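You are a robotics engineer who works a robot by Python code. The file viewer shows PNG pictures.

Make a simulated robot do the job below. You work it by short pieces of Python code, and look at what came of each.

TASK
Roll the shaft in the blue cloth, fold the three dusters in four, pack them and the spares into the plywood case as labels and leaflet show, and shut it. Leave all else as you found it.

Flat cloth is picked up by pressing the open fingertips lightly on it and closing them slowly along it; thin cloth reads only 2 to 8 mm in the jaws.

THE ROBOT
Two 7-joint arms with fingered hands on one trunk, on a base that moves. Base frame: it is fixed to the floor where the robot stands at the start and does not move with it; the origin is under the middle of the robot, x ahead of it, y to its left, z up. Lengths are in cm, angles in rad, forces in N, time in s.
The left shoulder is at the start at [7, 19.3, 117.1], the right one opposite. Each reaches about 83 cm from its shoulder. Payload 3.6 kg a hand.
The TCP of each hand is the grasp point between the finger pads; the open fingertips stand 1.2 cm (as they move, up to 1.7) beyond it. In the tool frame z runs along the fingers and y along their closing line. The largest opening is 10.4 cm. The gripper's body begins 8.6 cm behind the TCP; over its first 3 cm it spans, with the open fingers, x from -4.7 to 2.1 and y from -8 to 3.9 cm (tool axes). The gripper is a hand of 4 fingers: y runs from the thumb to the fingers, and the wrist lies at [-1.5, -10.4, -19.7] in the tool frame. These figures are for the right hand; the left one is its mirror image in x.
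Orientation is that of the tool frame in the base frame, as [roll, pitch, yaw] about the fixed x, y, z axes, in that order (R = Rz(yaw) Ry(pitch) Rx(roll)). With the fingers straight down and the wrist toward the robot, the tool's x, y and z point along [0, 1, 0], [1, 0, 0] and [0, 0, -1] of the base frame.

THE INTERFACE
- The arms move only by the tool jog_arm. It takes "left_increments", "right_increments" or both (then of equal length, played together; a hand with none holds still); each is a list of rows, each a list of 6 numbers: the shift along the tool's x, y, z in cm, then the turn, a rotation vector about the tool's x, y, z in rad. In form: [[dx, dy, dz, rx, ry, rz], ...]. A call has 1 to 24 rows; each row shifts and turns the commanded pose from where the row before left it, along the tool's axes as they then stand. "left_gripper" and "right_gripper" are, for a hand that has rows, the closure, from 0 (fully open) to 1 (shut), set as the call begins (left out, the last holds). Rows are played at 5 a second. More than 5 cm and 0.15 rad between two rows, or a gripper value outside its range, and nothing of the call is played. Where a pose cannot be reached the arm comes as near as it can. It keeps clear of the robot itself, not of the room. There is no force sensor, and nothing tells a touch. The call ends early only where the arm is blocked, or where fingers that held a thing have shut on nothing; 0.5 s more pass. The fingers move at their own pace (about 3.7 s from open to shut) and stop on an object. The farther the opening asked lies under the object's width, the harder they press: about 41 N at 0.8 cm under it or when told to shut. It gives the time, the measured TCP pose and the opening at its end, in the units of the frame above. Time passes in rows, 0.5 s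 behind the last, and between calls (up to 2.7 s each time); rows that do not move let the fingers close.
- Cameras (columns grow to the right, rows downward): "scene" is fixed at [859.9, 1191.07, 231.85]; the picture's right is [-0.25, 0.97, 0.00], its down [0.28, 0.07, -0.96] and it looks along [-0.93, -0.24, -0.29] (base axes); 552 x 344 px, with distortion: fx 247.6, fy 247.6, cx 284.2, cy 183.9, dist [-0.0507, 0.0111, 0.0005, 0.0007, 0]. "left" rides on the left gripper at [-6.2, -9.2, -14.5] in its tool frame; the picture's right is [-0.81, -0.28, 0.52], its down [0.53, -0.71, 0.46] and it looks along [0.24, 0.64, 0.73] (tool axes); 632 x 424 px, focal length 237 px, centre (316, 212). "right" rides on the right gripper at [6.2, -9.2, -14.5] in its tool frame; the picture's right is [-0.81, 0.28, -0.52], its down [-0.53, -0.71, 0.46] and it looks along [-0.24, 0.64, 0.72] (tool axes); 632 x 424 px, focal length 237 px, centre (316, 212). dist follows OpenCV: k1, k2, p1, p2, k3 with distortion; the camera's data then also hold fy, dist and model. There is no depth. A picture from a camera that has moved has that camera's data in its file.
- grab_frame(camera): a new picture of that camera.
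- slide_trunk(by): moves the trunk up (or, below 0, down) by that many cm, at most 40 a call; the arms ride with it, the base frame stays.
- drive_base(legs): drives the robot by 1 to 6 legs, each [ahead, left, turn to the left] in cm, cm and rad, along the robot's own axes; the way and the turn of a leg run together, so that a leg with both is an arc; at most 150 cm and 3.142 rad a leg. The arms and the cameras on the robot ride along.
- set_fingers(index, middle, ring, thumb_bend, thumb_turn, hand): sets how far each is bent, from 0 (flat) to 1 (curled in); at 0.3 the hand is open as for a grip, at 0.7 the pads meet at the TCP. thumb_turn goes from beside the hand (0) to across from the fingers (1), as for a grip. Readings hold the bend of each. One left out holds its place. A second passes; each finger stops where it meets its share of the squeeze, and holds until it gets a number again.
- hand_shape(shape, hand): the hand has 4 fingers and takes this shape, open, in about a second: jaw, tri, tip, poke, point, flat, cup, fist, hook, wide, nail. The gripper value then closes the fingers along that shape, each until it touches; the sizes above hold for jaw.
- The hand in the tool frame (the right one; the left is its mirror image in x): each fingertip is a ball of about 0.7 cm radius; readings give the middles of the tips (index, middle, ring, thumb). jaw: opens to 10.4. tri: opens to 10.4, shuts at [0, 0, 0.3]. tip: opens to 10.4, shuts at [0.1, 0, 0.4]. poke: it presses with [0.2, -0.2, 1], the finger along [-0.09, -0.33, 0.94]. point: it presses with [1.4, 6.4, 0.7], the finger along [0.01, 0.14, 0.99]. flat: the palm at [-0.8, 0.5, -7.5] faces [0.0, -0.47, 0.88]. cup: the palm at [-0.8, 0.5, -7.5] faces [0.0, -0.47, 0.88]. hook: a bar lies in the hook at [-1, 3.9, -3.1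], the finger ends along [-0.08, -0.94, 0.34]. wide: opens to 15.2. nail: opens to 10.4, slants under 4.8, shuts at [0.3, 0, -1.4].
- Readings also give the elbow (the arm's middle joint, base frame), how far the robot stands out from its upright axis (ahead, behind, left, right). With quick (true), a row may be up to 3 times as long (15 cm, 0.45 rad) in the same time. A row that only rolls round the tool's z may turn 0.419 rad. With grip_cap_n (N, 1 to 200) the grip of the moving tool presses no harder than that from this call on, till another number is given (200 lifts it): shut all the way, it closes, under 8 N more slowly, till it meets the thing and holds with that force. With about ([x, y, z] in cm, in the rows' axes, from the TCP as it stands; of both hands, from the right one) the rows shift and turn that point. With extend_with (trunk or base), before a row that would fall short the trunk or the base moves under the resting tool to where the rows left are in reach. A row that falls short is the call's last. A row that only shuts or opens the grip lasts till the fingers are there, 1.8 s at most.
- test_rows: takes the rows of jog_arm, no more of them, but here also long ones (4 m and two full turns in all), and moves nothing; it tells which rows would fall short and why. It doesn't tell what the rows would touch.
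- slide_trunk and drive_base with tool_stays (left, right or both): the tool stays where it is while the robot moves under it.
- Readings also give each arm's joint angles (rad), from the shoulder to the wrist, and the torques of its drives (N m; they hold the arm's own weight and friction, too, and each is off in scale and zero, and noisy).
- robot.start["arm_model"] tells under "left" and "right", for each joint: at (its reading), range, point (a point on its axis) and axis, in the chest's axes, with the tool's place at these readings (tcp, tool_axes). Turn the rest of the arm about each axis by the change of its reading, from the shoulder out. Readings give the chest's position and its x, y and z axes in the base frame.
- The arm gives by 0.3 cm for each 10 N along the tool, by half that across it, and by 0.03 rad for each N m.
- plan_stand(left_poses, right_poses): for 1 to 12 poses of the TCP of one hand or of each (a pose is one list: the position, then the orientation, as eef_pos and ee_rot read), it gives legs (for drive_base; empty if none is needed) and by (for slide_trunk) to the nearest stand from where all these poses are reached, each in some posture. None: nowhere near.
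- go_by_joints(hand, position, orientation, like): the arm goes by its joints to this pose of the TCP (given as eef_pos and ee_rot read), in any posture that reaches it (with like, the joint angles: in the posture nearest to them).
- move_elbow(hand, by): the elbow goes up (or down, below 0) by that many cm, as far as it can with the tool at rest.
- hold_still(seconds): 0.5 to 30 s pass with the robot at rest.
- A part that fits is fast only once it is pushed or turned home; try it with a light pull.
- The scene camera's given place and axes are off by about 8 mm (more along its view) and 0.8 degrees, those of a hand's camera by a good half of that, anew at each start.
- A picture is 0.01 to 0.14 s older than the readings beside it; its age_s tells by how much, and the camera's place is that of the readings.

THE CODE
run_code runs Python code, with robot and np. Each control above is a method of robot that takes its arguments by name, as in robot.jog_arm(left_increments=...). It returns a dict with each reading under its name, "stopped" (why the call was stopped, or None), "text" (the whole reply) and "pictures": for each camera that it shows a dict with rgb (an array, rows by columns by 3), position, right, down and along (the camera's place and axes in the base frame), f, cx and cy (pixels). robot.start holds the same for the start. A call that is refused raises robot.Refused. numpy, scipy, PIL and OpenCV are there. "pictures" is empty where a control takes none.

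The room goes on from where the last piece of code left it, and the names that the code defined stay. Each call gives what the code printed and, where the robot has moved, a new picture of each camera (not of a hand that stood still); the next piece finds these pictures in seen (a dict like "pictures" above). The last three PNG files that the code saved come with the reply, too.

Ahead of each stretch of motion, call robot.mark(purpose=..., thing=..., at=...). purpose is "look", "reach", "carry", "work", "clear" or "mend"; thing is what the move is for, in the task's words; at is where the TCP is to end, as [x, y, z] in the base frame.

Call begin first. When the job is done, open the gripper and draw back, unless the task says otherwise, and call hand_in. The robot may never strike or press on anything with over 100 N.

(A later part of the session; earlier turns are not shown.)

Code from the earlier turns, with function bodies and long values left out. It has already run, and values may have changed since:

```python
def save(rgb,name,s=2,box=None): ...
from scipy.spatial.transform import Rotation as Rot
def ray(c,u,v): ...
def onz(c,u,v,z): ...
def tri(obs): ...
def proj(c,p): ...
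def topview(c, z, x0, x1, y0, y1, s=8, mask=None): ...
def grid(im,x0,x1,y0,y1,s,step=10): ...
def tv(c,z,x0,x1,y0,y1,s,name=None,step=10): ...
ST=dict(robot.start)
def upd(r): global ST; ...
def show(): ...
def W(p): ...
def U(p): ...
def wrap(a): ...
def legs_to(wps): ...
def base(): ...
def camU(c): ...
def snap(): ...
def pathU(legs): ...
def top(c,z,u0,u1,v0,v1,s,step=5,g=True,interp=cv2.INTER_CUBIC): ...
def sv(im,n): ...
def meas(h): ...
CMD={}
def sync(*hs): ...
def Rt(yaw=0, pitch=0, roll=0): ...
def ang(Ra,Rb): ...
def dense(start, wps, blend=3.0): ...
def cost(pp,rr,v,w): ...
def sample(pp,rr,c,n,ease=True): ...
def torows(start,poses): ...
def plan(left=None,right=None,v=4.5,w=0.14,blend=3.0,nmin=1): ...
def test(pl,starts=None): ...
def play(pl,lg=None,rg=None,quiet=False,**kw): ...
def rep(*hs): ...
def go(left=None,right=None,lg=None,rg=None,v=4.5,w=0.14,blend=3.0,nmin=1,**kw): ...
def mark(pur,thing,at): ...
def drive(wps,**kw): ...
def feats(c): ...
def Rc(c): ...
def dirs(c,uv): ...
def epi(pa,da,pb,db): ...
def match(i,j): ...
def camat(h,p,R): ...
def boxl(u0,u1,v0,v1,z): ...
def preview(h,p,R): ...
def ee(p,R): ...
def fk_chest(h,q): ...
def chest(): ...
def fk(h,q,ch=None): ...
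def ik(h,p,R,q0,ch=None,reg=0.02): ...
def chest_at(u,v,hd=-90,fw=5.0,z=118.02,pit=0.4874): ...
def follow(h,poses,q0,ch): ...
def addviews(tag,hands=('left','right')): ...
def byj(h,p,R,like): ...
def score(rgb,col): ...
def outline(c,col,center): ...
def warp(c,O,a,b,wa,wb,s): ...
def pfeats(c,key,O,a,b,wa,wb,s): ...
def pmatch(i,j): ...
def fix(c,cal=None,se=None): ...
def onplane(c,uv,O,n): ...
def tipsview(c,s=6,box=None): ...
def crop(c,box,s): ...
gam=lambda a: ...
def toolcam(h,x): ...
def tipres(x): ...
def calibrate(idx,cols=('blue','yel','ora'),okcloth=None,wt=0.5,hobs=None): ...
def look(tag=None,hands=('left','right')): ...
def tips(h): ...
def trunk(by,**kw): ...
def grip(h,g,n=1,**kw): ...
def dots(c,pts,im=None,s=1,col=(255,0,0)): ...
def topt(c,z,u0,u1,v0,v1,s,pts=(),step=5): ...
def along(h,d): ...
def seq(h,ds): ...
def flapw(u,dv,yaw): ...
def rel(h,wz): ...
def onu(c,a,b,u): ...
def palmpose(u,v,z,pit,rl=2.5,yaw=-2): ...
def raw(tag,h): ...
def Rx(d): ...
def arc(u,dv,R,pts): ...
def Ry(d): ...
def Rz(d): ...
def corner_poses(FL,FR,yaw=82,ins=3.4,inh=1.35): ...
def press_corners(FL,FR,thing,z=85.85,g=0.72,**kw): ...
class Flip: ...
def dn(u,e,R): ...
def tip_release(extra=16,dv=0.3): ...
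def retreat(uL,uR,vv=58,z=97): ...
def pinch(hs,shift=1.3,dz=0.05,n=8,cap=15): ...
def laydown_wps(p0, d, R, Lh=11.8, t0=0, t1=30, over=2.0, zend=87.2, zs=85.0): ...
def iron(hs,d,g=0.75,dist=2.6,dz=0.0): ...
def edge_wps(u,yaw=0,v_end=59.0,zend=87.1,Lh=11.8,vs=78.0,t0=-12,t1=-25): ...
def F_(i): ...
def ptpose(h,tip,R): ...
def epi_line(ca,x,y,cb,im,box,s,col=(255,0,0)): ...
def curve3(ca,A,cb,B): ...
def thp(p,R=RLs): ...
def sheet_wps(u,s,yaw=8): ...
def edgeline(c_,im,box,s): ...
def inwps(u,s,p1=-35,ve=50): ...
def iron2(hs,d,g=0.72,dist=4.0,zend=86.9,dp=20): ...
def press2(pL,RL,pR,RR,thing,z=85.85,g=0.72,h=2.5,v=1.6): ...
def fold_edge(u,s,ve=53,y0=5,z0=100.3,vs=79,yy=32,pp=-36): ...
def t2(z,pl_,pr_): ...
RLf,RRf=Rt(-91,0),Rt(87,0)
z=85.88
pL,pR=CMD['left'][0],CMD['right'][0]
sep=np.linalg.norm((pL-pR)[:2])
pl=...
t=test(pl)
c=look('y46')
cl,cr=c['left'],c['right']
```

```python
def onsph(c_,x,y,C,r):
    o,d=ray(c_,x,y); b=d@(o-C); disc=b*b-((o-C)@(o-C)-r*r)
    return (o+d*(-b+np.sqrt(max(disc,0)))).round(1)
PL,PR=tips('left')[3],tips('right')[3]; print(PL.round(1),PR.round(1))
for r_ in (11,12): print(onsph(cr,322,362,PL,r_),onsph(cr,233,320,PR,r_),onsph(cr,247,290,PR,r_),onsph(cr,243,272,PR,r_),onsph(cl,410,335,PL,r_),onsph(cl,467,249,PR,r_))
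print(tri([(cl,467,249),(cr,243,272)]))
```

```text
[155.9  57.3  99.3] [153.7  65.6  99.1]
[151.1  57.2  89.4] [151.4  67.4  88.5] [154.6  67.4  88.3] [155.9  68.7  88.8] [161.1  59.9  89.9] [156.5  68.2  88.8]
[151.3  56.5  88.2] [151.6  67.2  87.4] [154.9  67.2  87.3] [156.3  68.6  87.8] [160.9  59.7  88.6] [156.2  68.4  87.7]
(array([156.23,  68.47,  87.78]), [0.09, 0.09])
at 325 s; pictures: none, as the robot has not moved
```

```python
def side_wps(u0,u1,v0,v1,R,zt=96.8,zend=87.35,t1=25):
    s=np.sign(u1-u0); T=lambda t:Rot.from_rotvec(np.array([0,s,0])*np.radians(t)).as_matrix()@R
    f=lambda u:v0+(v1-v0)*min(1,abs(u-u0)/5)
    us=[u0+s*4,u0+s*10,u1-s*2.5,u1]
    return [((u_,f(u_),z_),T(t_)) for u_,z_,t_ in zip(us,[zt+0.2,zt-2.0,zend+0.9,zend],[t1*.7,t1,t1,t1])]
wl=side_wps(155,133.5,57.5,59.3,Rt(-90,0)); wr=side_wps(155,133.5,57.5+sep,59.3+sep,Rt(90,0))
print(wl[-1][1].round(2),wr[-1][1].round(2))
pl=plan(left=wl,right=wr,v=2.6,blend=2.5); t=test(pl); print(len(pl['left']),t[:300])
if t.startswith('every'):
    mark('work','yellow duster',wl[-1][0]); play(pl); print(ST['left_fingertips'],ST['right_fingertips'])
    c=look('y47')
    sv(np.hstack([top(c['left'],85.4,124,156,50,76,22),top(c['right'],85.4,124,156,50,76,22)]),'c.png')
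```

```text
[[ 0.   -0.91  0.42]
 [-1.   -0.    0.  ]
 [ 0.   -0.42 -0.91]] [[ 0.    0.91  0.42]
 [ 1.   -0.    0.  ]
 [ 0.    0.42 -0.91]]
11 every row is in reach
left fingertips at the last pose, as now bent (base frame): [[106.6, 99.7, 86.9], [107.0, 98.6, 87.1], [107.7, 97.0, 87.5], [107.8, 99.7, 87.6]]
right fingertips at the last pose, as now bent (base frame): [[104.2, 108.3, 87.1], [105.0, 106.5, 87.0], [105.1, 104.8, 87.4], [103.
left at [133.38  59.39  87.49] err [-0.12  0.09  0.14] rot err [0.005 0.004 0.002] w 0.0 q [ 1.51  0.08 -1.49  1.31  1.25 -1.31 -0.36] elb [161.  70. 113.]
right at [133.49  67.63  87.44] err [-0.01  0.02  0.09] rot err [ 0.005  0.007 -0.004] w 0.0 q [ 0.9   0.98 -1.06  1.83  2.06 -0.78 -1.37] elb [ 98.  88. 109.]
[[-0.19, 0.48, 0.39], [0.96, 0.27, 0.33], [2.67, 0.01, 0.05], [0.18, -0.73, 0.34]] [[0.72, 0.23, 0.47], [-1.11, 0.19, 0.59], [-2.89, -0.01, 0.07], [-0.13, -1.31, 0.31]]
at 327 s; pictures: scene, right, left, c.png
```

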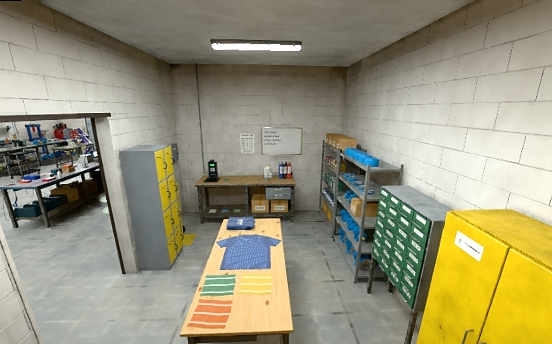

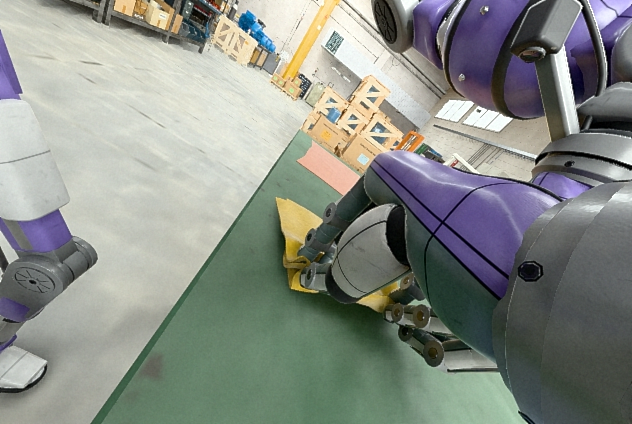

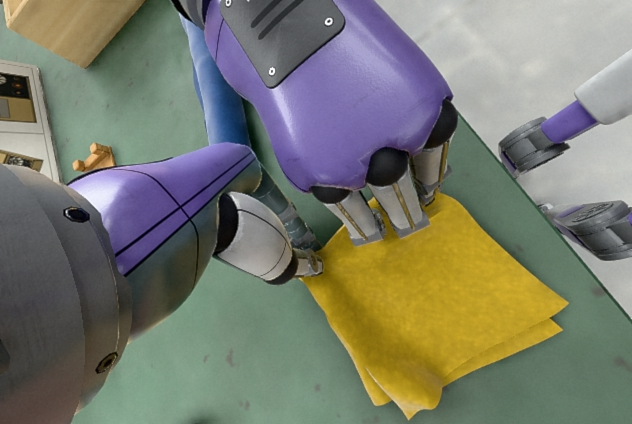

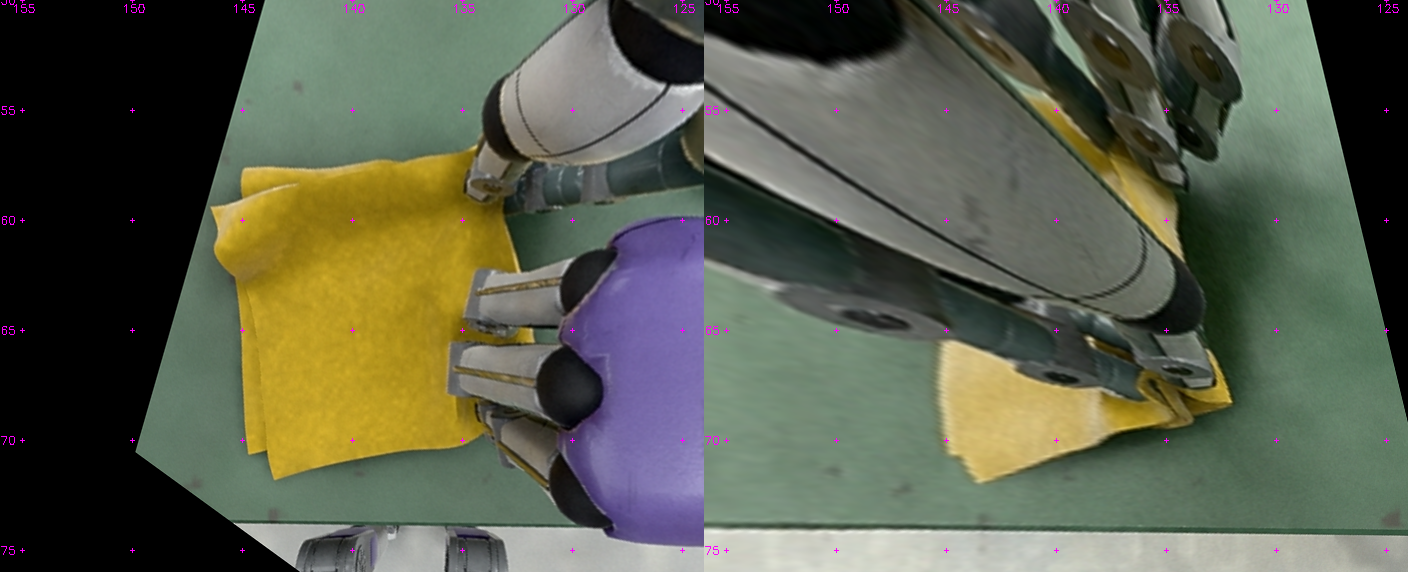

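```python
cl,cr=c['left'],c['right']
sv(crop(cr,(260,185,410,325),7),'a.png'); sv(crop(cl,(350,260,590,424),4.5),'b.png')
```

```text
at 327 s; pictures: a.png, b.png
```

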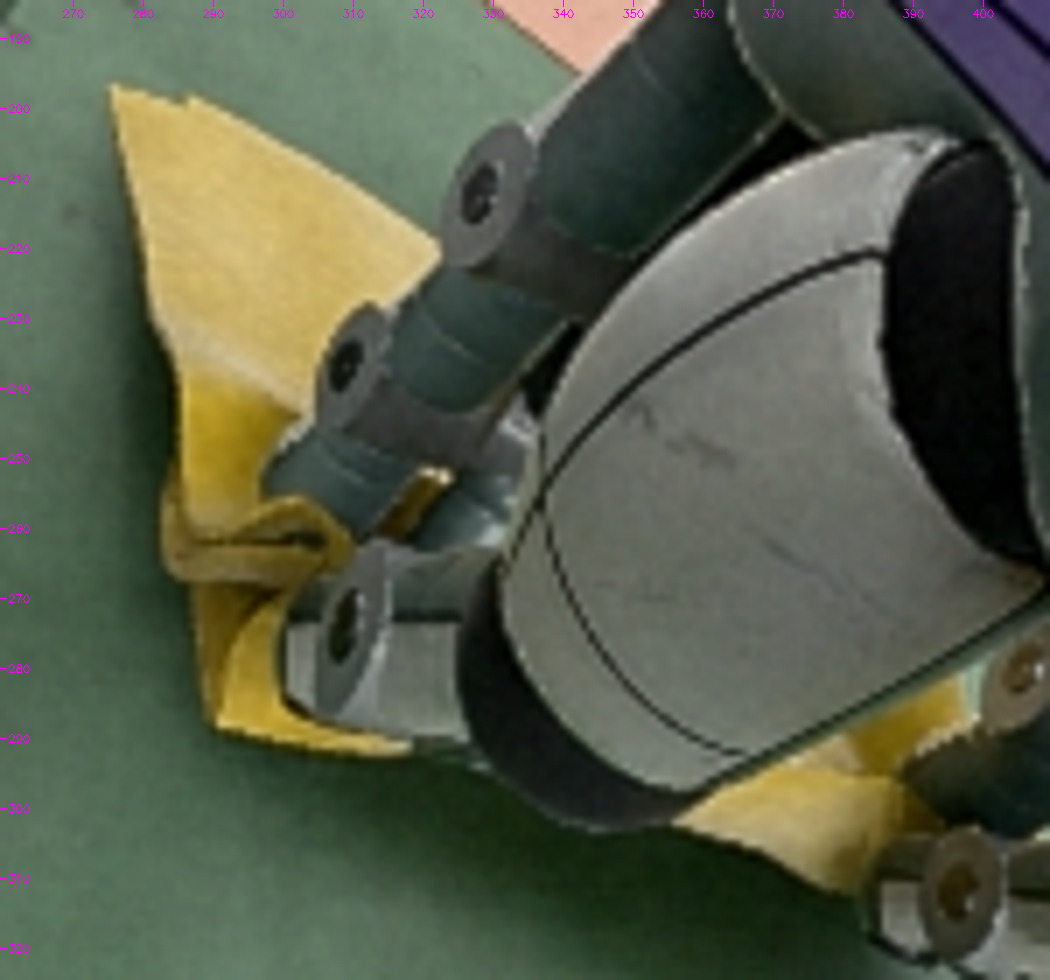

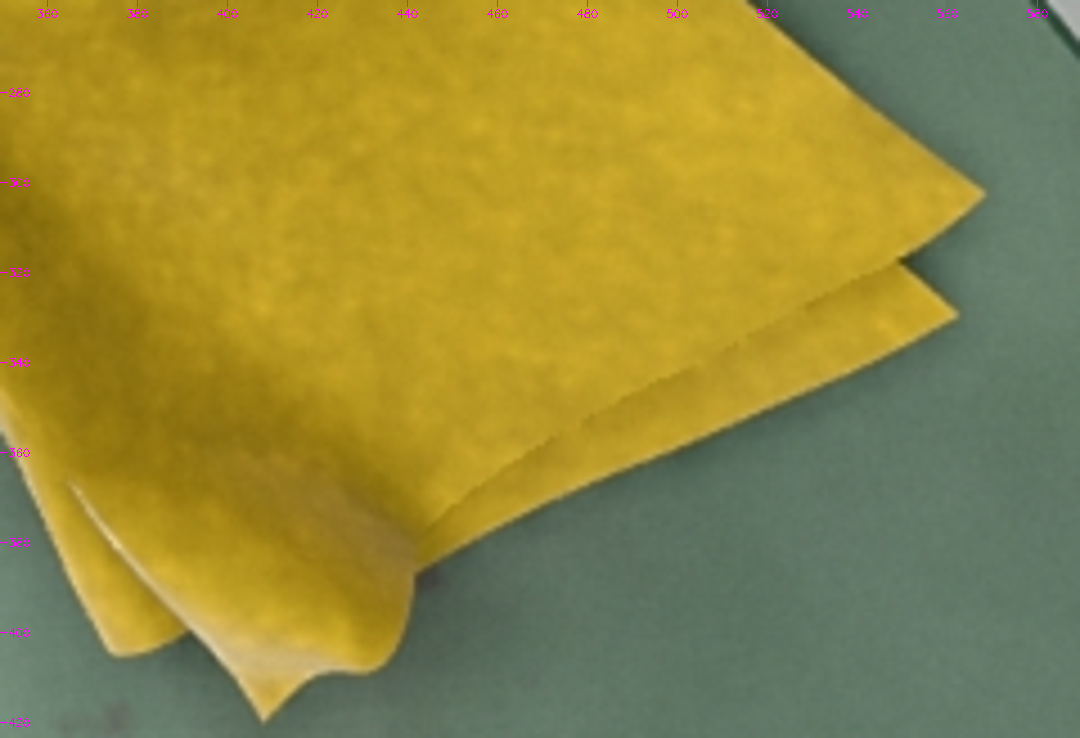

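```python
mark('clear','yellow duster',(141,57,97))
pl={h:[(CMD[h][0]+np.array(d),CMD[h][1]) for d in ((0,0,0.1),(-0.1,0,0.3),(-0.4,0,0.6),(-1.0,0,1.1),(-1.8,0,2.0))] for h in ('left','right')}
play(pl,lg=0.72,rg=0.72,quiet=True)
pL,pR=CMD['left'][0],CMD['right'][0]
pl=plan(left=[(pL+[0,-0.5,4],None),((140,56,96),Rt(-80,-5)),((152,56,97),Rt(-55,0))],right=[(pR+[-0.8,0,4],None),((130,66,96),Rt(75,10)),((131,60,97),Rt(55,0))],v=3.5); t=test(pl); print(t[:200])
if t.startswith('every'):
    play(pl); c=look('y48')
    sv(np.hstack([top(c['left'],85.4,124,156,50,76,22),top(c['right'],85.4,124,156,50,76,22)]),'c.png')
```

```text
every row is in reach
left fingertips at the last pose, as now bent (base frame): [[123.7, 101.0, 96.7], [125.0, 100.0, 96.7], [126.4, 99.0, 97.1], [126.8, 104.3, 96.8]]
right fingertips at the last p
left at [151.95  55.99  97.07] err [-0.05 -0.01  0.07] rot err [ 0.001 -0.001 -0.004] w 2.9 q [ 1.38  0.88 -1.14  1.92  1.26 -1.04 -0.01] elb [183.  80. 115.]
right at [131.14  59.99  97.06] err [ 0.14 -0.01  0.06] rot err [ 0.003  0.005 -0.006] w 2.9 q [ 1.34  0.96 -1.15  2.09  1.2  -1.03  0.1 ] elb [ 98.  82. 115.]
at 332 s; pictures: scene, right, left, c.png
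```

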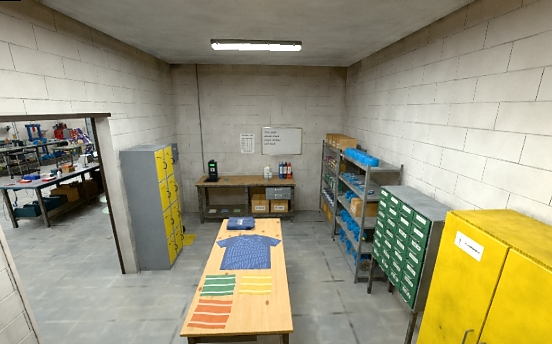

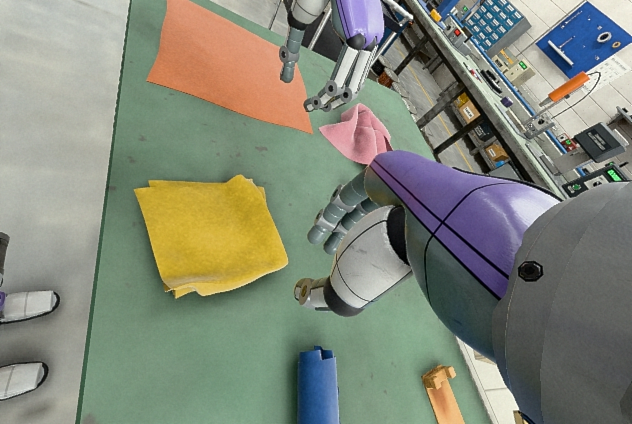

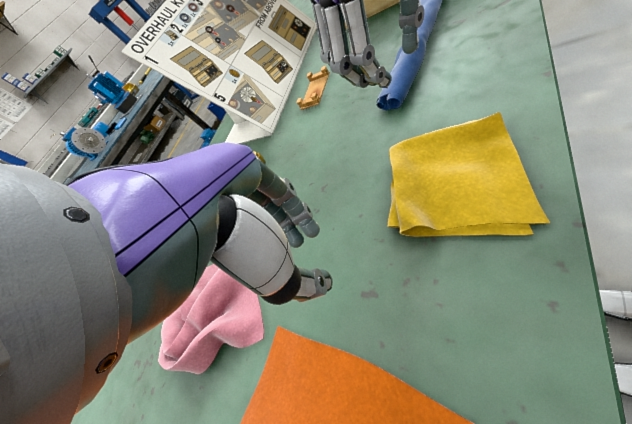

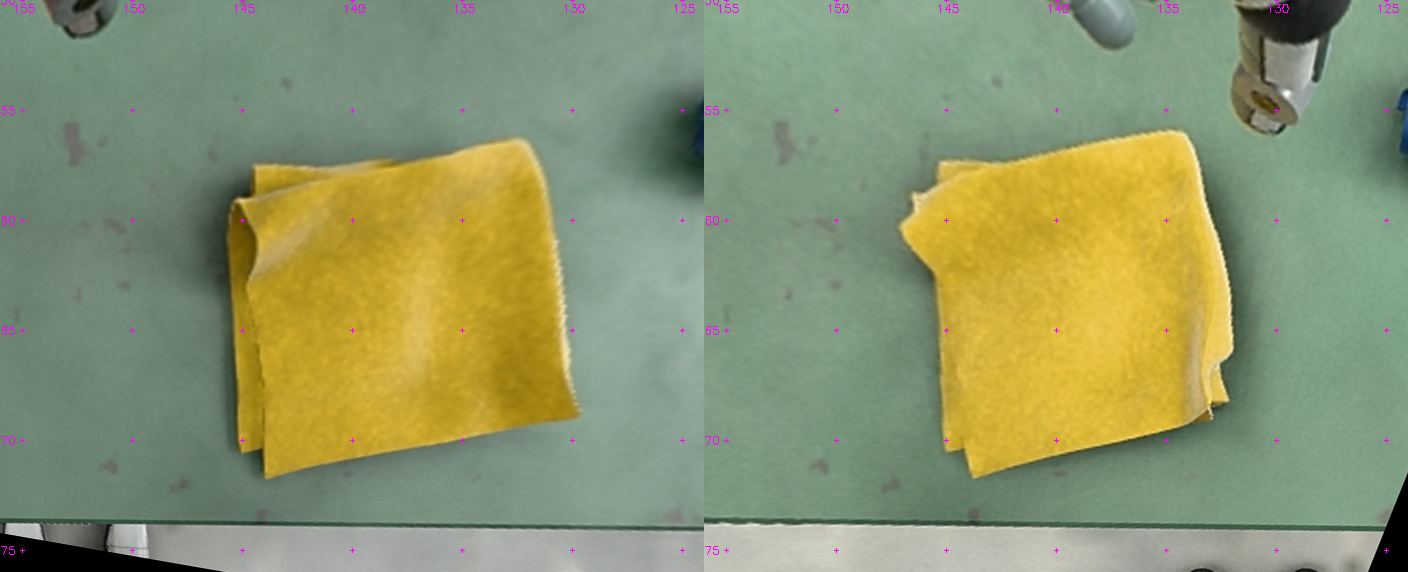

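```python
cl,cr=c['left'],c['right']
sv(np.hstack([crop(cr,(125,165,300,310),4),crop(cl,(380,100,555,245),4)]),'a.png')
sv(np.hstack([top(cl,85.1,146,192,14,76,12),top(cr,85.1,146,192,14,76,12)]),'b.png')
print(base(),ST['trunk travel left (down, up)'])
```

```text
[141.6 103.8 -90.3] [-47.4, 6.2]
at 332 s; pictures: a.png, b.png
```

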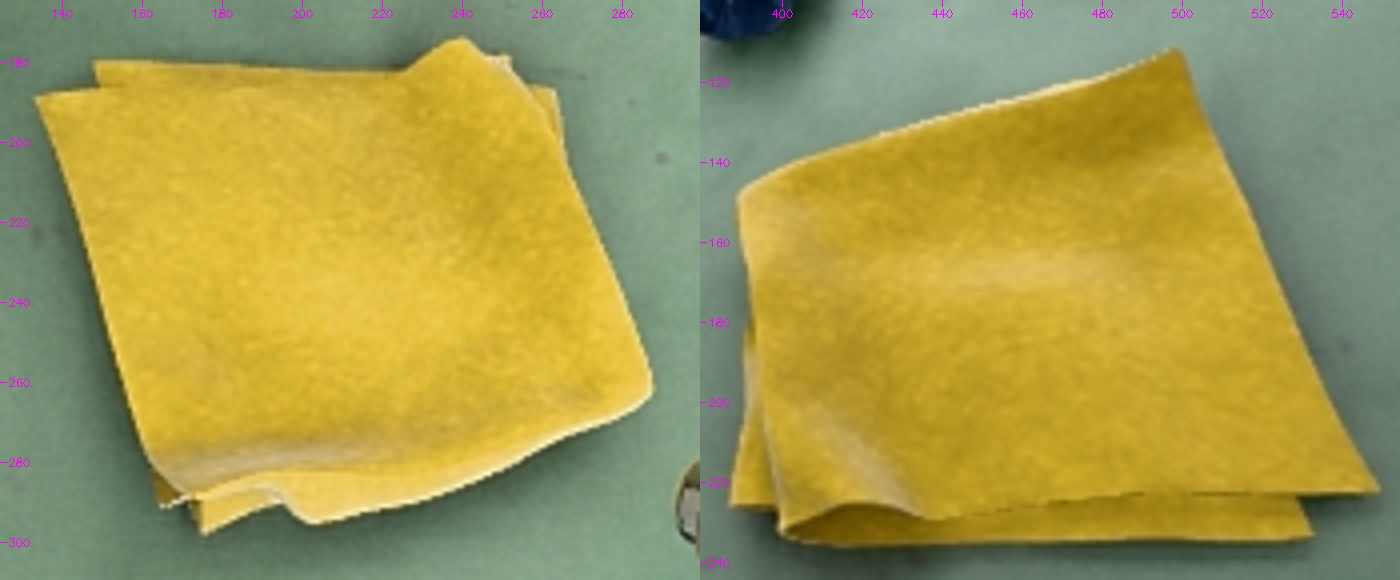

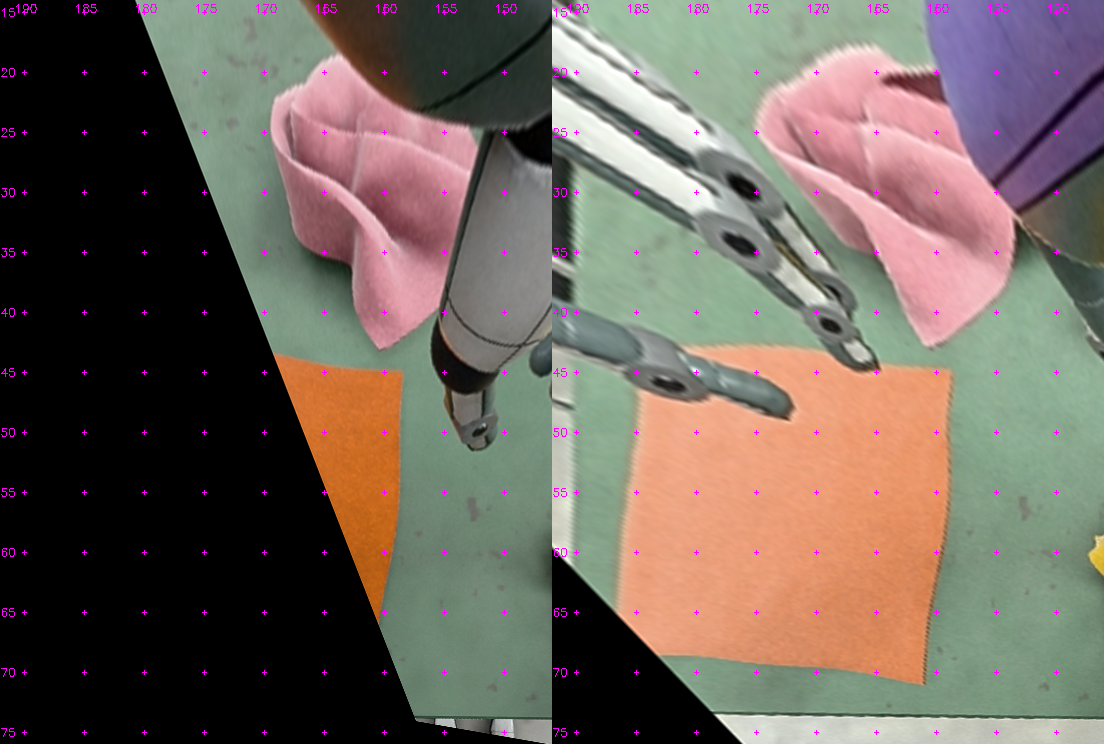

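```python
def drive2(wps,**kw):
    # keeps the commanded poses (they ride with the base)
    b0=np.array(ST['robot x, y, heading']); r=upd(robot.drive_base(legs=legs_to(wps),**kw)); b1=np.array(ST['robot x, y, heading'])
    if kw.get('tool_stays') is None:
        d=Rot.from_euler('z',b1[2]-b0[2]).as_matrix(); p0,p1=U([*b0[:2],0]),U([*b1[:2],0])
        for h in ('left','right'):
            p,R=CMD[h]; CMD[h]=(p1+d@(p-p0),d@R)
    if r.get('stopped'): print(r['text'])
    print('base',base()); rep(); return r
mark('reach','orange duster',(182,56,97))
drive2([(172.5,104,-90)])
pl=plan(left=[((182,57.5,94.5),Rt(-20,-8))],right=[((163,58.5,94.5),Rt(12,-8))]); t=test(pl); print(t[:60])
if t.startswith('every'):
    play(pl); c=look('o1')
    sv(np.hstack([top(c['left'],85.1,154,192,38,76,18),top(c['right'],85.1,154,192,38,76,18)]),'c.png')
```

```text
base [172.8 104.5 -89.5]
left at [183.21  56.46  97.07] err [-0.62 -0.42  0.07] rot err [ 0.002 -0.003 -0.013] w 2.9 q [ 1.38  0.87 -1.14  1.92  1.26 -1.04 -0.01] elb [214.  80. 115.]
right at [162.33  60.33  97.05] err [-0.44 -0.25  0.05] rot err [ 0.003  0.005 -0.013] w 2.9 q [ 1.34  0.96 -1.15  2.09  1.2  -1.03  0.1 ] elb [129.  82. 115.]
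every row is in reach
left fingertips at the last pose, as n
left at [181.38  57.14  94.57] err [-0.62 -0.36  0.07] rot err [-0.003 -0.002 -0.013] w 2.9 q [ 1.35  0.72 -1.18  1.99  0.82 -1.37  0.8 ] elb [210.  78. 112.]
right at [162.52  58.24  94.56] err [-0.48 -0.26  0.06] rot err [-0.002 -0.    -0.012] w 2.9 q [ 1.3   0.75 -1.15  2.07  0.75 -1.46  0.98] elb [134.  79. 112.]
at 337 s; pictures: scene, right, left, c.png
```

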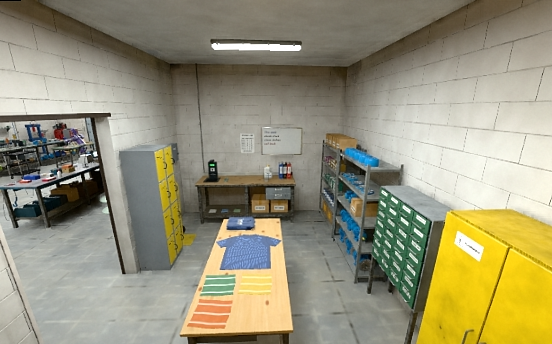

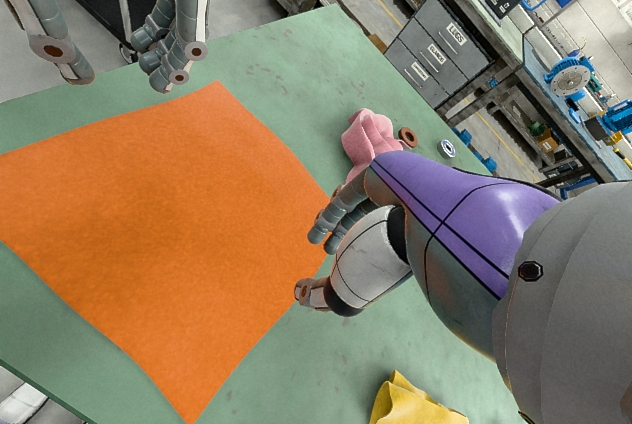

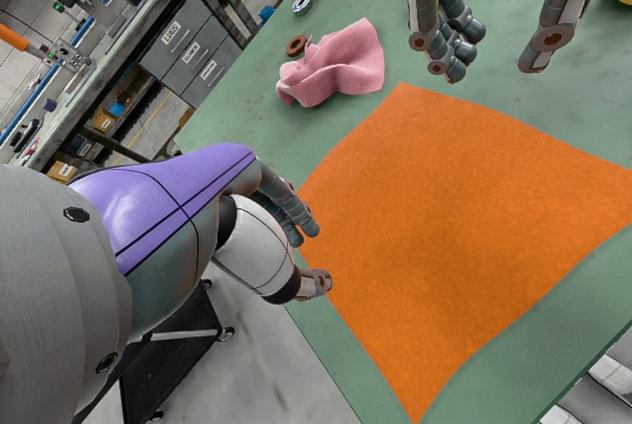

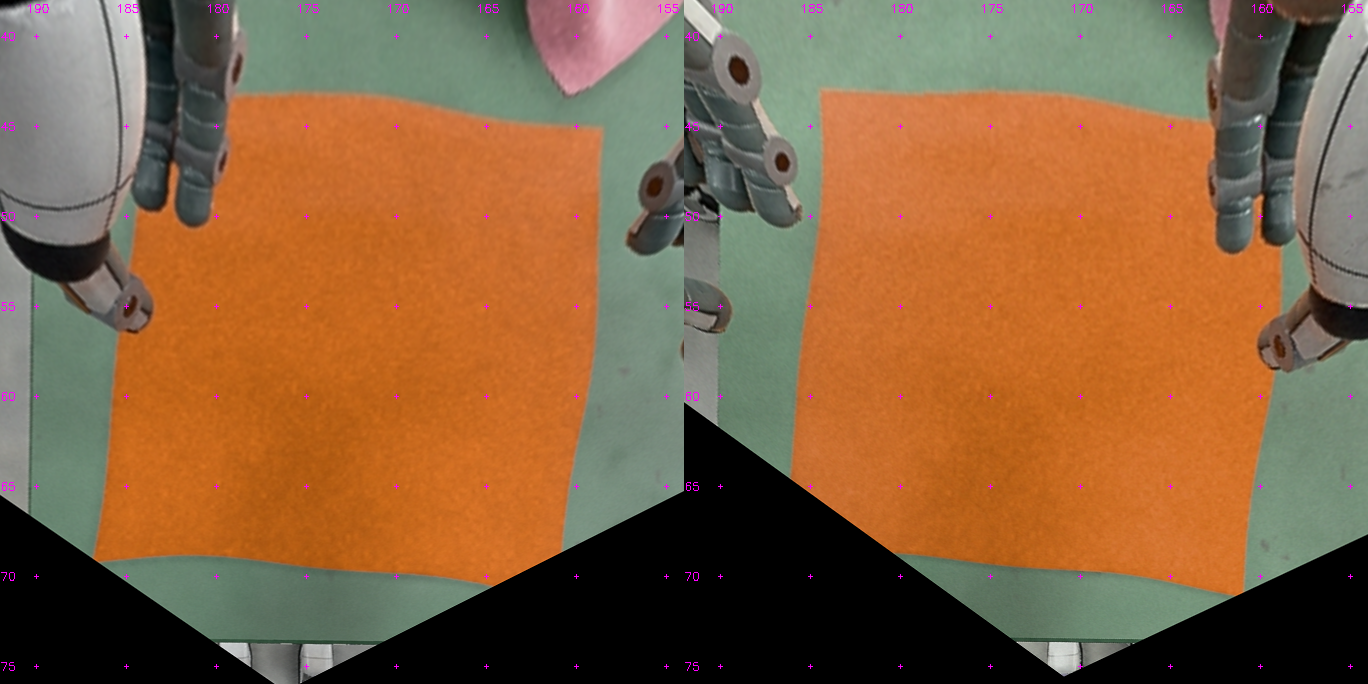

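```python
CMD['left']=(CMD['left'][0]+[-0.59,-0.36,-0.05],Rz(-0.57)@CMD['left'][1]); CMD['right']=(CMD['right'][0]+[-0.55,-0.25,-0.05],Rz(-0.42)@CMD['right'][1])
def keep_err():
    return {h:(meas(h)[1].T@(CMD[h][0]-meas(h)[0]),meas(h)[1].T@CMD[h][1]) for h in ('left','right')}
def put_err(E):
    for h in E:
        p,R=meas(h); CMD[h]=(p+R@E[h][0],R@E[h][1])
def drive2(wps,**kw):
    E=keep_err(); r=upd(robot.drive_base(legs=legs_to(wps),**kw)); put_err(E)
    if r.get('stopped'): print(r['text'])
    print('base',base()); rep(); return r
def trunk2(by,**kw):
    E=keep_err(); r=upd(robot.slide_trunk(by=float(by),**kw)); put_err(E)
    if r.get('stopped'): print(r['text'])
    print('trunk',ST['trunk travel left (down, up)'],chest()[0].round(1)); rep(); return r
cl=c['left']
print('trolley wheels',[onz(cl,x,y,0).round(0) for x,y in ((228,340),(208,290),(160,420))])
press2((182.0,56.05),Rt(-9,0),(163.0,57.85),Rt(0,0),'orange duster',z=85.85,v=2.0)
```

```text
trolley wheels [array([271.,  -3.,  -0.]), array([269., -40.,   0.]), array([334.,  -4.,   0.])]
left at [181.97  56.    86.21] err [-0.03 -0.05  0.36] rot err [-0.001 -0.003  0.001] w 2.92 q [ 1.15  0.7  -1.25  1.92  0.41 -1.22  1.07] elb [210.  81. 108.]
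right at [163.07  57.87  86.23] err [0.07 0.02 0.38] rot err [ 0.     0.003 -0.007] w 2.94 q [ 1.11  0.7  -1.25  2.    0.32 -1.38  1.26] elb [136.  81. 107.]
[[181.04, 53.95, 85.81], [182.77, 53.76, 85.82], [184.44, 53.47, 86.25], [182.34, 58.26, 85.9], [163.64, 55.71, 85.82], [161.95, 55.75, 85.77], [160.28, 55.72, 86.27], [163.14, 60.19, 85.9]]
[[-0.6, 2.17, 0.4], [1.14, 2.09, 0.39], [2.84, 2.11, -0.03], [0.02, -2.29, 0.31]] [[0.59, 2.16, 0.41], [-1.1, 2.13, 0.46], [-2.77, 2.17, -0.03], [0.06, -2.32, 0.33]]
at 339 s; pictures: scene, right, left
```

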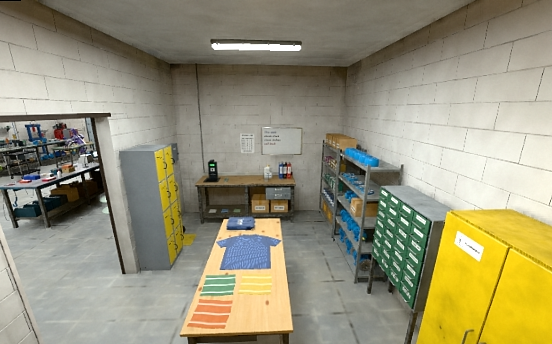

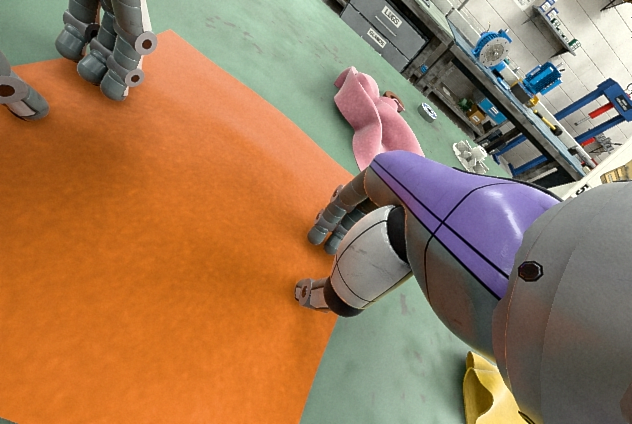

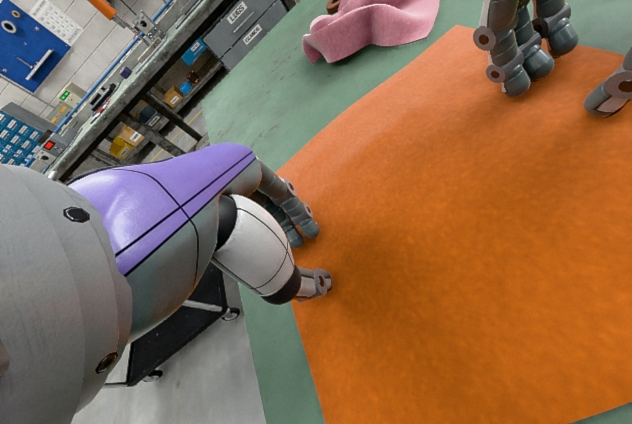

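```python
def fold1(uc,thing,ve=56,yy=30,pp=-36,dry=False):
    pL,pR=CMD['left'][0],CMD['right'][0]; sep=np.linalg.norm((pL-pR)[:2])-0.1; um=(pL[0]+pR[0])/2; vm=(pL[1]+pR[1])/2; W_={}
    for h,s,p in (('left',1,pL),('right',-1,pR)):
        W_[h]=[(p+[0,0,4],None),(((um+uc)/2+s*sep/2,vm+5,100.3),Rt(-s*10,-12))]+fold_edge(uc+s*sep/2,s,ve=ve,yy=yy,pp=pp)
    pl=plan(left=W_['left'],right=W_['right'],v=2.7,blend=2.5); t=test(pl)
    if dry or not t.startswith('every'): print(t[:400]); return t.startswith('every')
    mark('work',thing,W_['left'][-1][0]); play(pl); print(ST['left_fingertips'],ST['right_fingertips']); return True
ok=fold1(168,'orange duster',dry=True)
if ok:
    mark('work','orange duster',(182,56,86))
    pinch(['left','right'],shift=0,dz=0.08,n=8)
    if ST['left_fingertips'][3][1]<-0.5 and ST['right_fingertips'][3][1]<-0.5:
        fold1(168,'orange duster'); c=look('o2')
        sv(np.hstack([top(c['left'],85.2,150,190,40,76,17),top(c['right'],85.2,150,190,40,76,17)]),'c.png')
```

```text
every row is in reach
left fingertips at the last pose, as now bent (base frame): [[149.4, 109.0, 85.9], [151.1, 109.4, 85.9], [152.8, 109.5, 86.2], [149.1, 112.8, 88.0]]
right fingertips at the last pose, as now bent (base frame): [[132.9, 103.2, 85.8], [131.3, 102.6, 85.9], [129.9, 101.7, 86.2], [130.8, 106.6, 88.0]]
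left at [181.9   55.98  86.26] err [-0.1  -0.07  0.49] rot err [-0.001  0.002  0.   ] w 0.0 q [ 1.15  0.7  -1.25  1.92  0.41 -1.22  1.07] elb [210.  81. 108.]
right at [163.12  57.84  86.23] err [ 0.12 -0.01  0.46] rot err [-0.004  0.003 -0.007] w 0.0 q [ 1.11  0.69 -1.25  2.    0.32 -1.38  1.26] elb [136.  81. 107.]
left [[-0.51, 0.5, 0.48], [1.08, 0.06, 0.34], [2.82, -0.11, -0.01], [0.03, -0.7, 0.37]]
right [[0.91, -0.32, 0.14], [-1.12, 0.19, 0.4], [-2.69, -0.07, 0.1], [-0.04, -0.48, 0.22]]
at 342 s; pictures: scene, right, left
```

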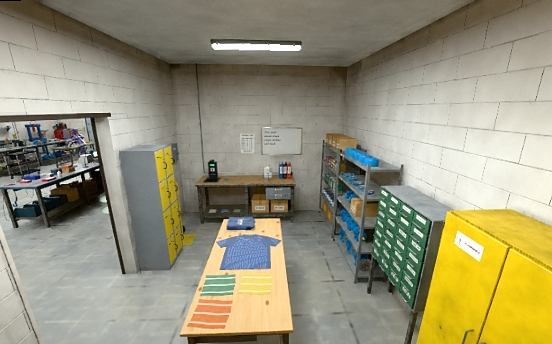

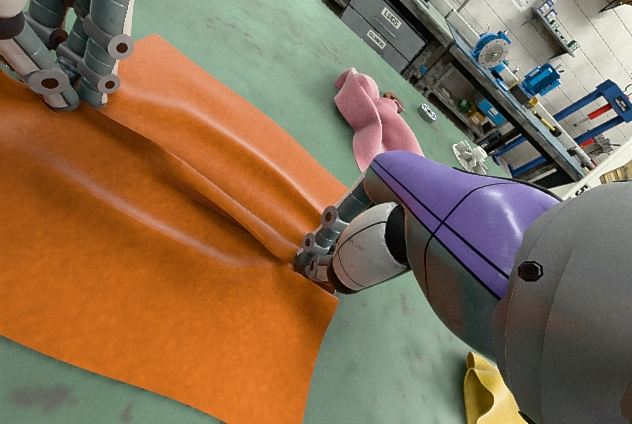

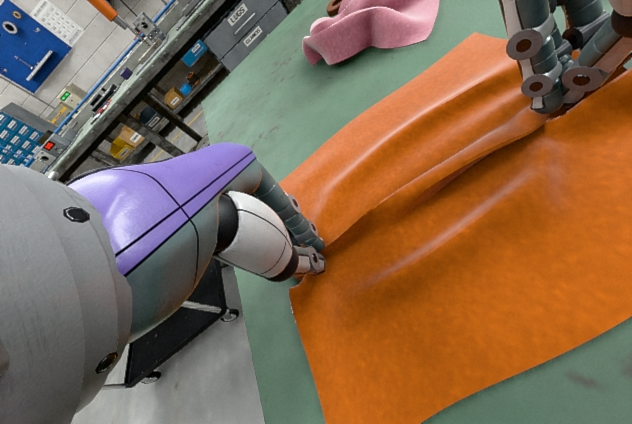

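```python
c=look('o2a'); cl,cr=c['left'],c['right']
sv(np.hstack([crop(cr,(260,220,360,320),6),crop(cl,(500,50,600,150),6)]),'a.png'); print(ST['right_fingertips'])
```

```text
[[0.91, -0.32, 0.14], [-1.12, 0.19, 0.4], [-2.69, -0.07, 0.1], [-0.04, -0.48, 0.22]]
at 342 s; pictures: a.png
```

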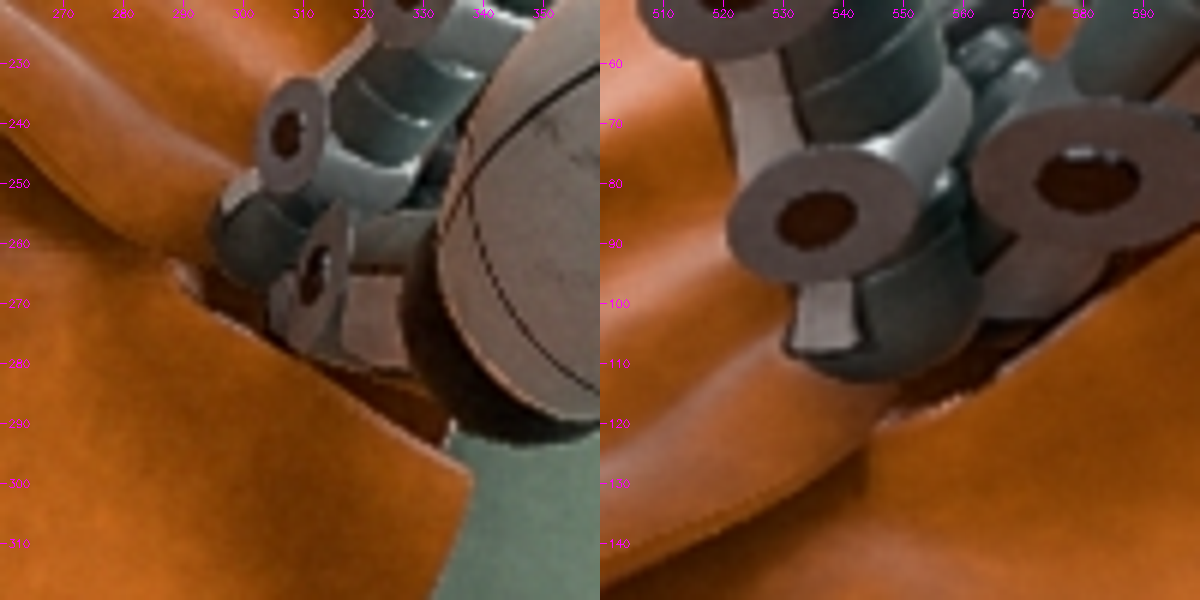

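```python
p,R=CMD['right']
mark('mend','orange duster',p+[0,0.3,1.6])
play({'right':[(p+[0,0.3*f,1.7*min(1,f*2.5)],Rt(0,2.5*f)) for f in (0.2,0.4,0.6,0.8,1,1,1)]},rg=0.62)
c=look('o2b'); cl,cr=c['left'],c['right']; T_=np.vstack([tips('left'),tips('right')])
sv(np.hstack([topt(cl,85.1,154,192,40,76,18,T_),topt(cr,85.1,154,192,40,76,18,T_)]),'c.png')
sv(np.hstack([crop(cr,(240,200,360,320),5),crop(cl,(480,30,600,150),5)]),'a.png')
```

```text
right at [162.99  58.2   87.59] err [-0.01  0.05  0.12] rot err [ 0.005  0.005 -0.008] w 3.89 q [ 1.12  0.72 -1.27  2.06  0.29 -1.41  1.29] elb [135.  81. 107.]
at 344 s; pictures: scene, right, c.png, a.png
```

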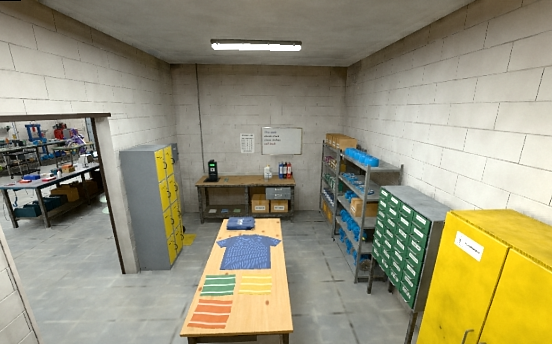

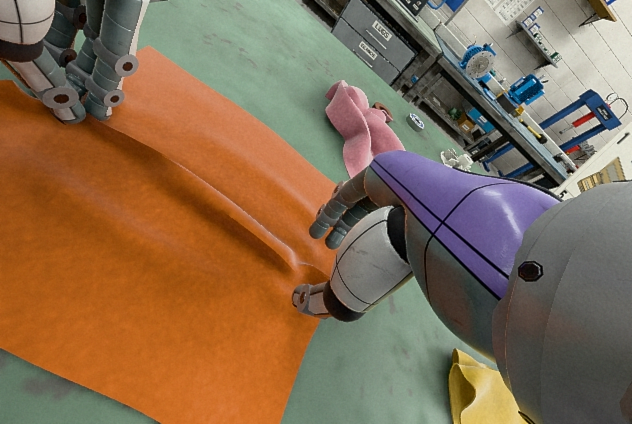

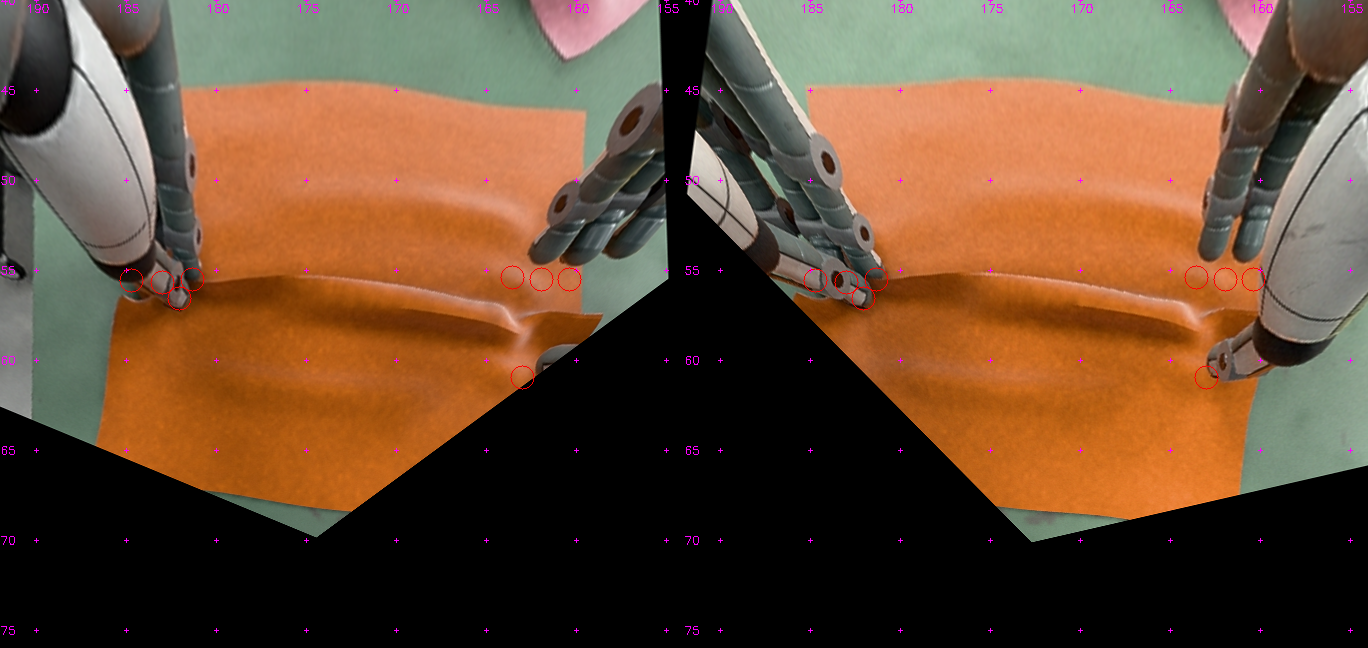

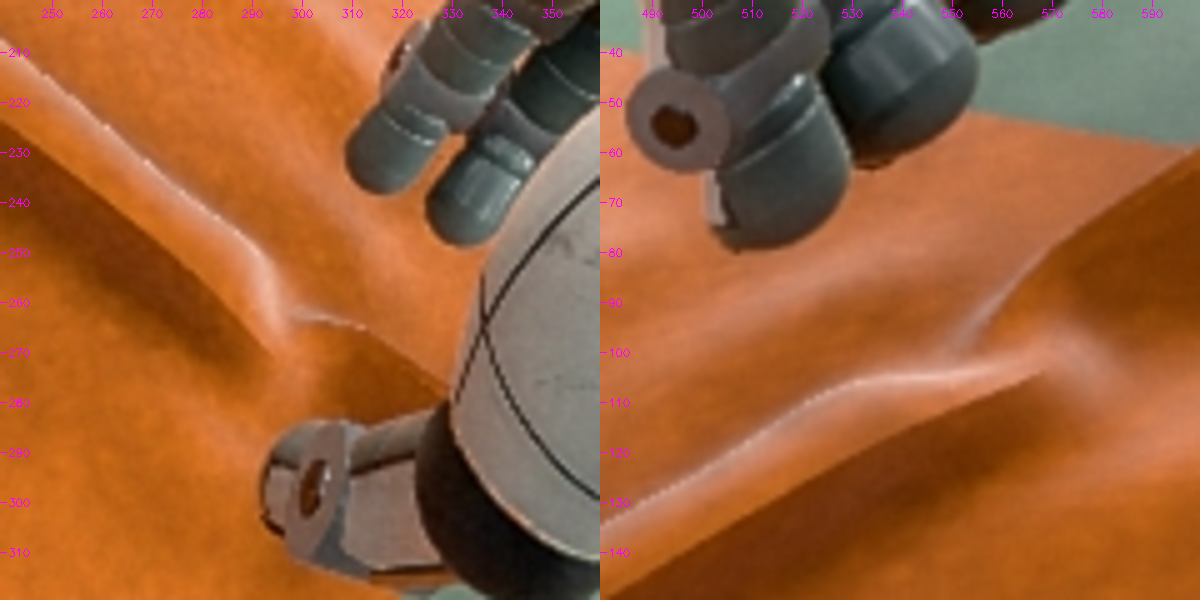

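```python
mark('mend','orange duster',(162.5,57.9,85.85))
go(right=[((162.5,57.9,87.0),Rt(0,2)),((162.5,57.9,85.85),Rt(0,2))],v=0.9,blend=0.3)
pinch(['right'],shift=0,dz=0.0,n=9)
c=look('o2c'); cl,cr=c['left'],c['right']
sv(np.hstack([crop(cr,(260,220,360,320),6),crop(cl,(500,50,600,150),6)]),'a.png')
```

```text
right at [162.56  57.93  86.28] err [0.06 0.03 0.43] rot err [ 0.005  0.005 -0.008] w 3.93 q [ 1.11  0.72 -1.27  2.02  0.28 -1.36  1.28] elb [135.  81. 107.]
right at [162.56  57.92  86.32] err [0.06 0.02 0.47] rot err [ 0.003  0.003 -0.007] w 0.0 q [ 1.11  0.72 -1.27  2.02  0.28 -1.36  1.28] elb [135.  81. 107.]
right [[0.76, 0.18, 0.42], [-0.97, 0.05, 0.48], [-2.73, 0.03, 0.15], [0.03, -1.08, 0.45]]
at 349 s; pictures: scene, right, a.png
```

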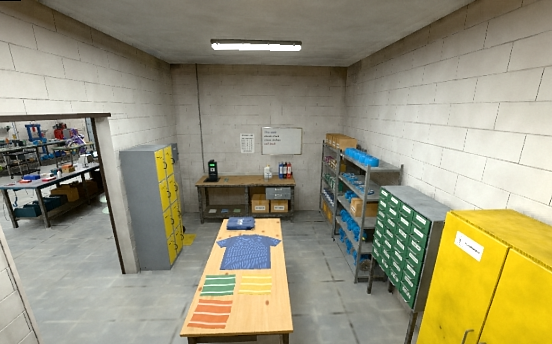

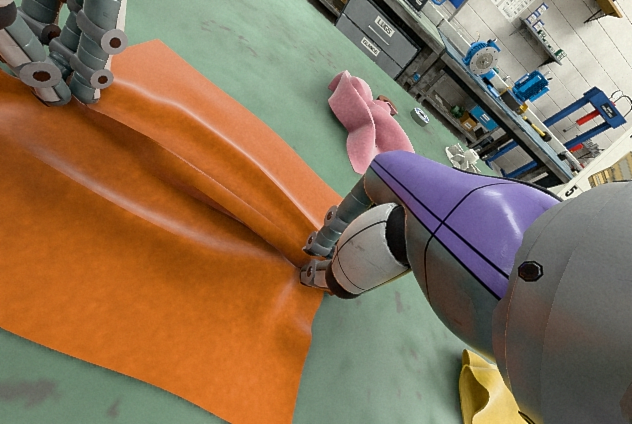

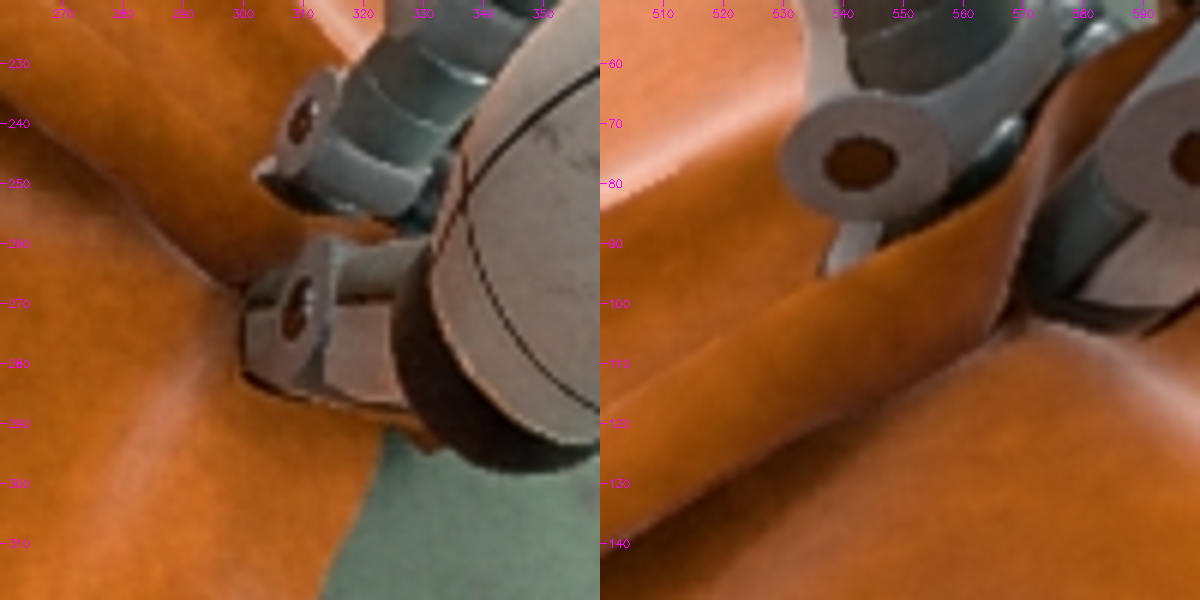

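```python
pL,pR=CMD['left'][0],CMD['right'][0]; sep=np.linalg.norm((pL-pR)[:2])-0.15; uc=168; print(sep)
mark('work','orange duster',(170+sep/2,62,100.3))
go(left=[(pL+[0,0,4],None),((170+sep/2,62,100.3),Rt(-10,-12))],right=[(pR+[0,0,4],None),((170-sep/2,62,100.3),Rt(10,-12))],v=2.5)
print(ST['left_fingertips'],ST['right_fingertips'])
```

```text
19.43755982760487
left at [179.69  61.99 100.46] err [-0.03 -0.01  0.16] rot err [ 0.003 -0.004 -0.002] w 0.0 q [ 1.41  0.64 -1.1   2.16  0.9  -1.73  1.09] elb [209.  76. 113.]
right at [160.35  62.07 100.44] err [0.07 0.07 0.14] rot err [ 0.005  0.004 -0.001] w 0.0 q [ 1.38  0.83 -1.06  2.22  0.96 -1.65  1.02] elb [132.  79. 114.]
[[-0.47, 0.61, 0.43], [1.14, -0.29, 0.16], [2.82, -0.11, -0.01], [0.13, -0.59, 0.3]] [[0.69, 0.17, 0.36], [-0.97, 0.05, 0.48], [-2.73, 0.03, 0.15], [0.03, -1.08, 0.45]]
at 351 s; pictures: scene, right, left
```

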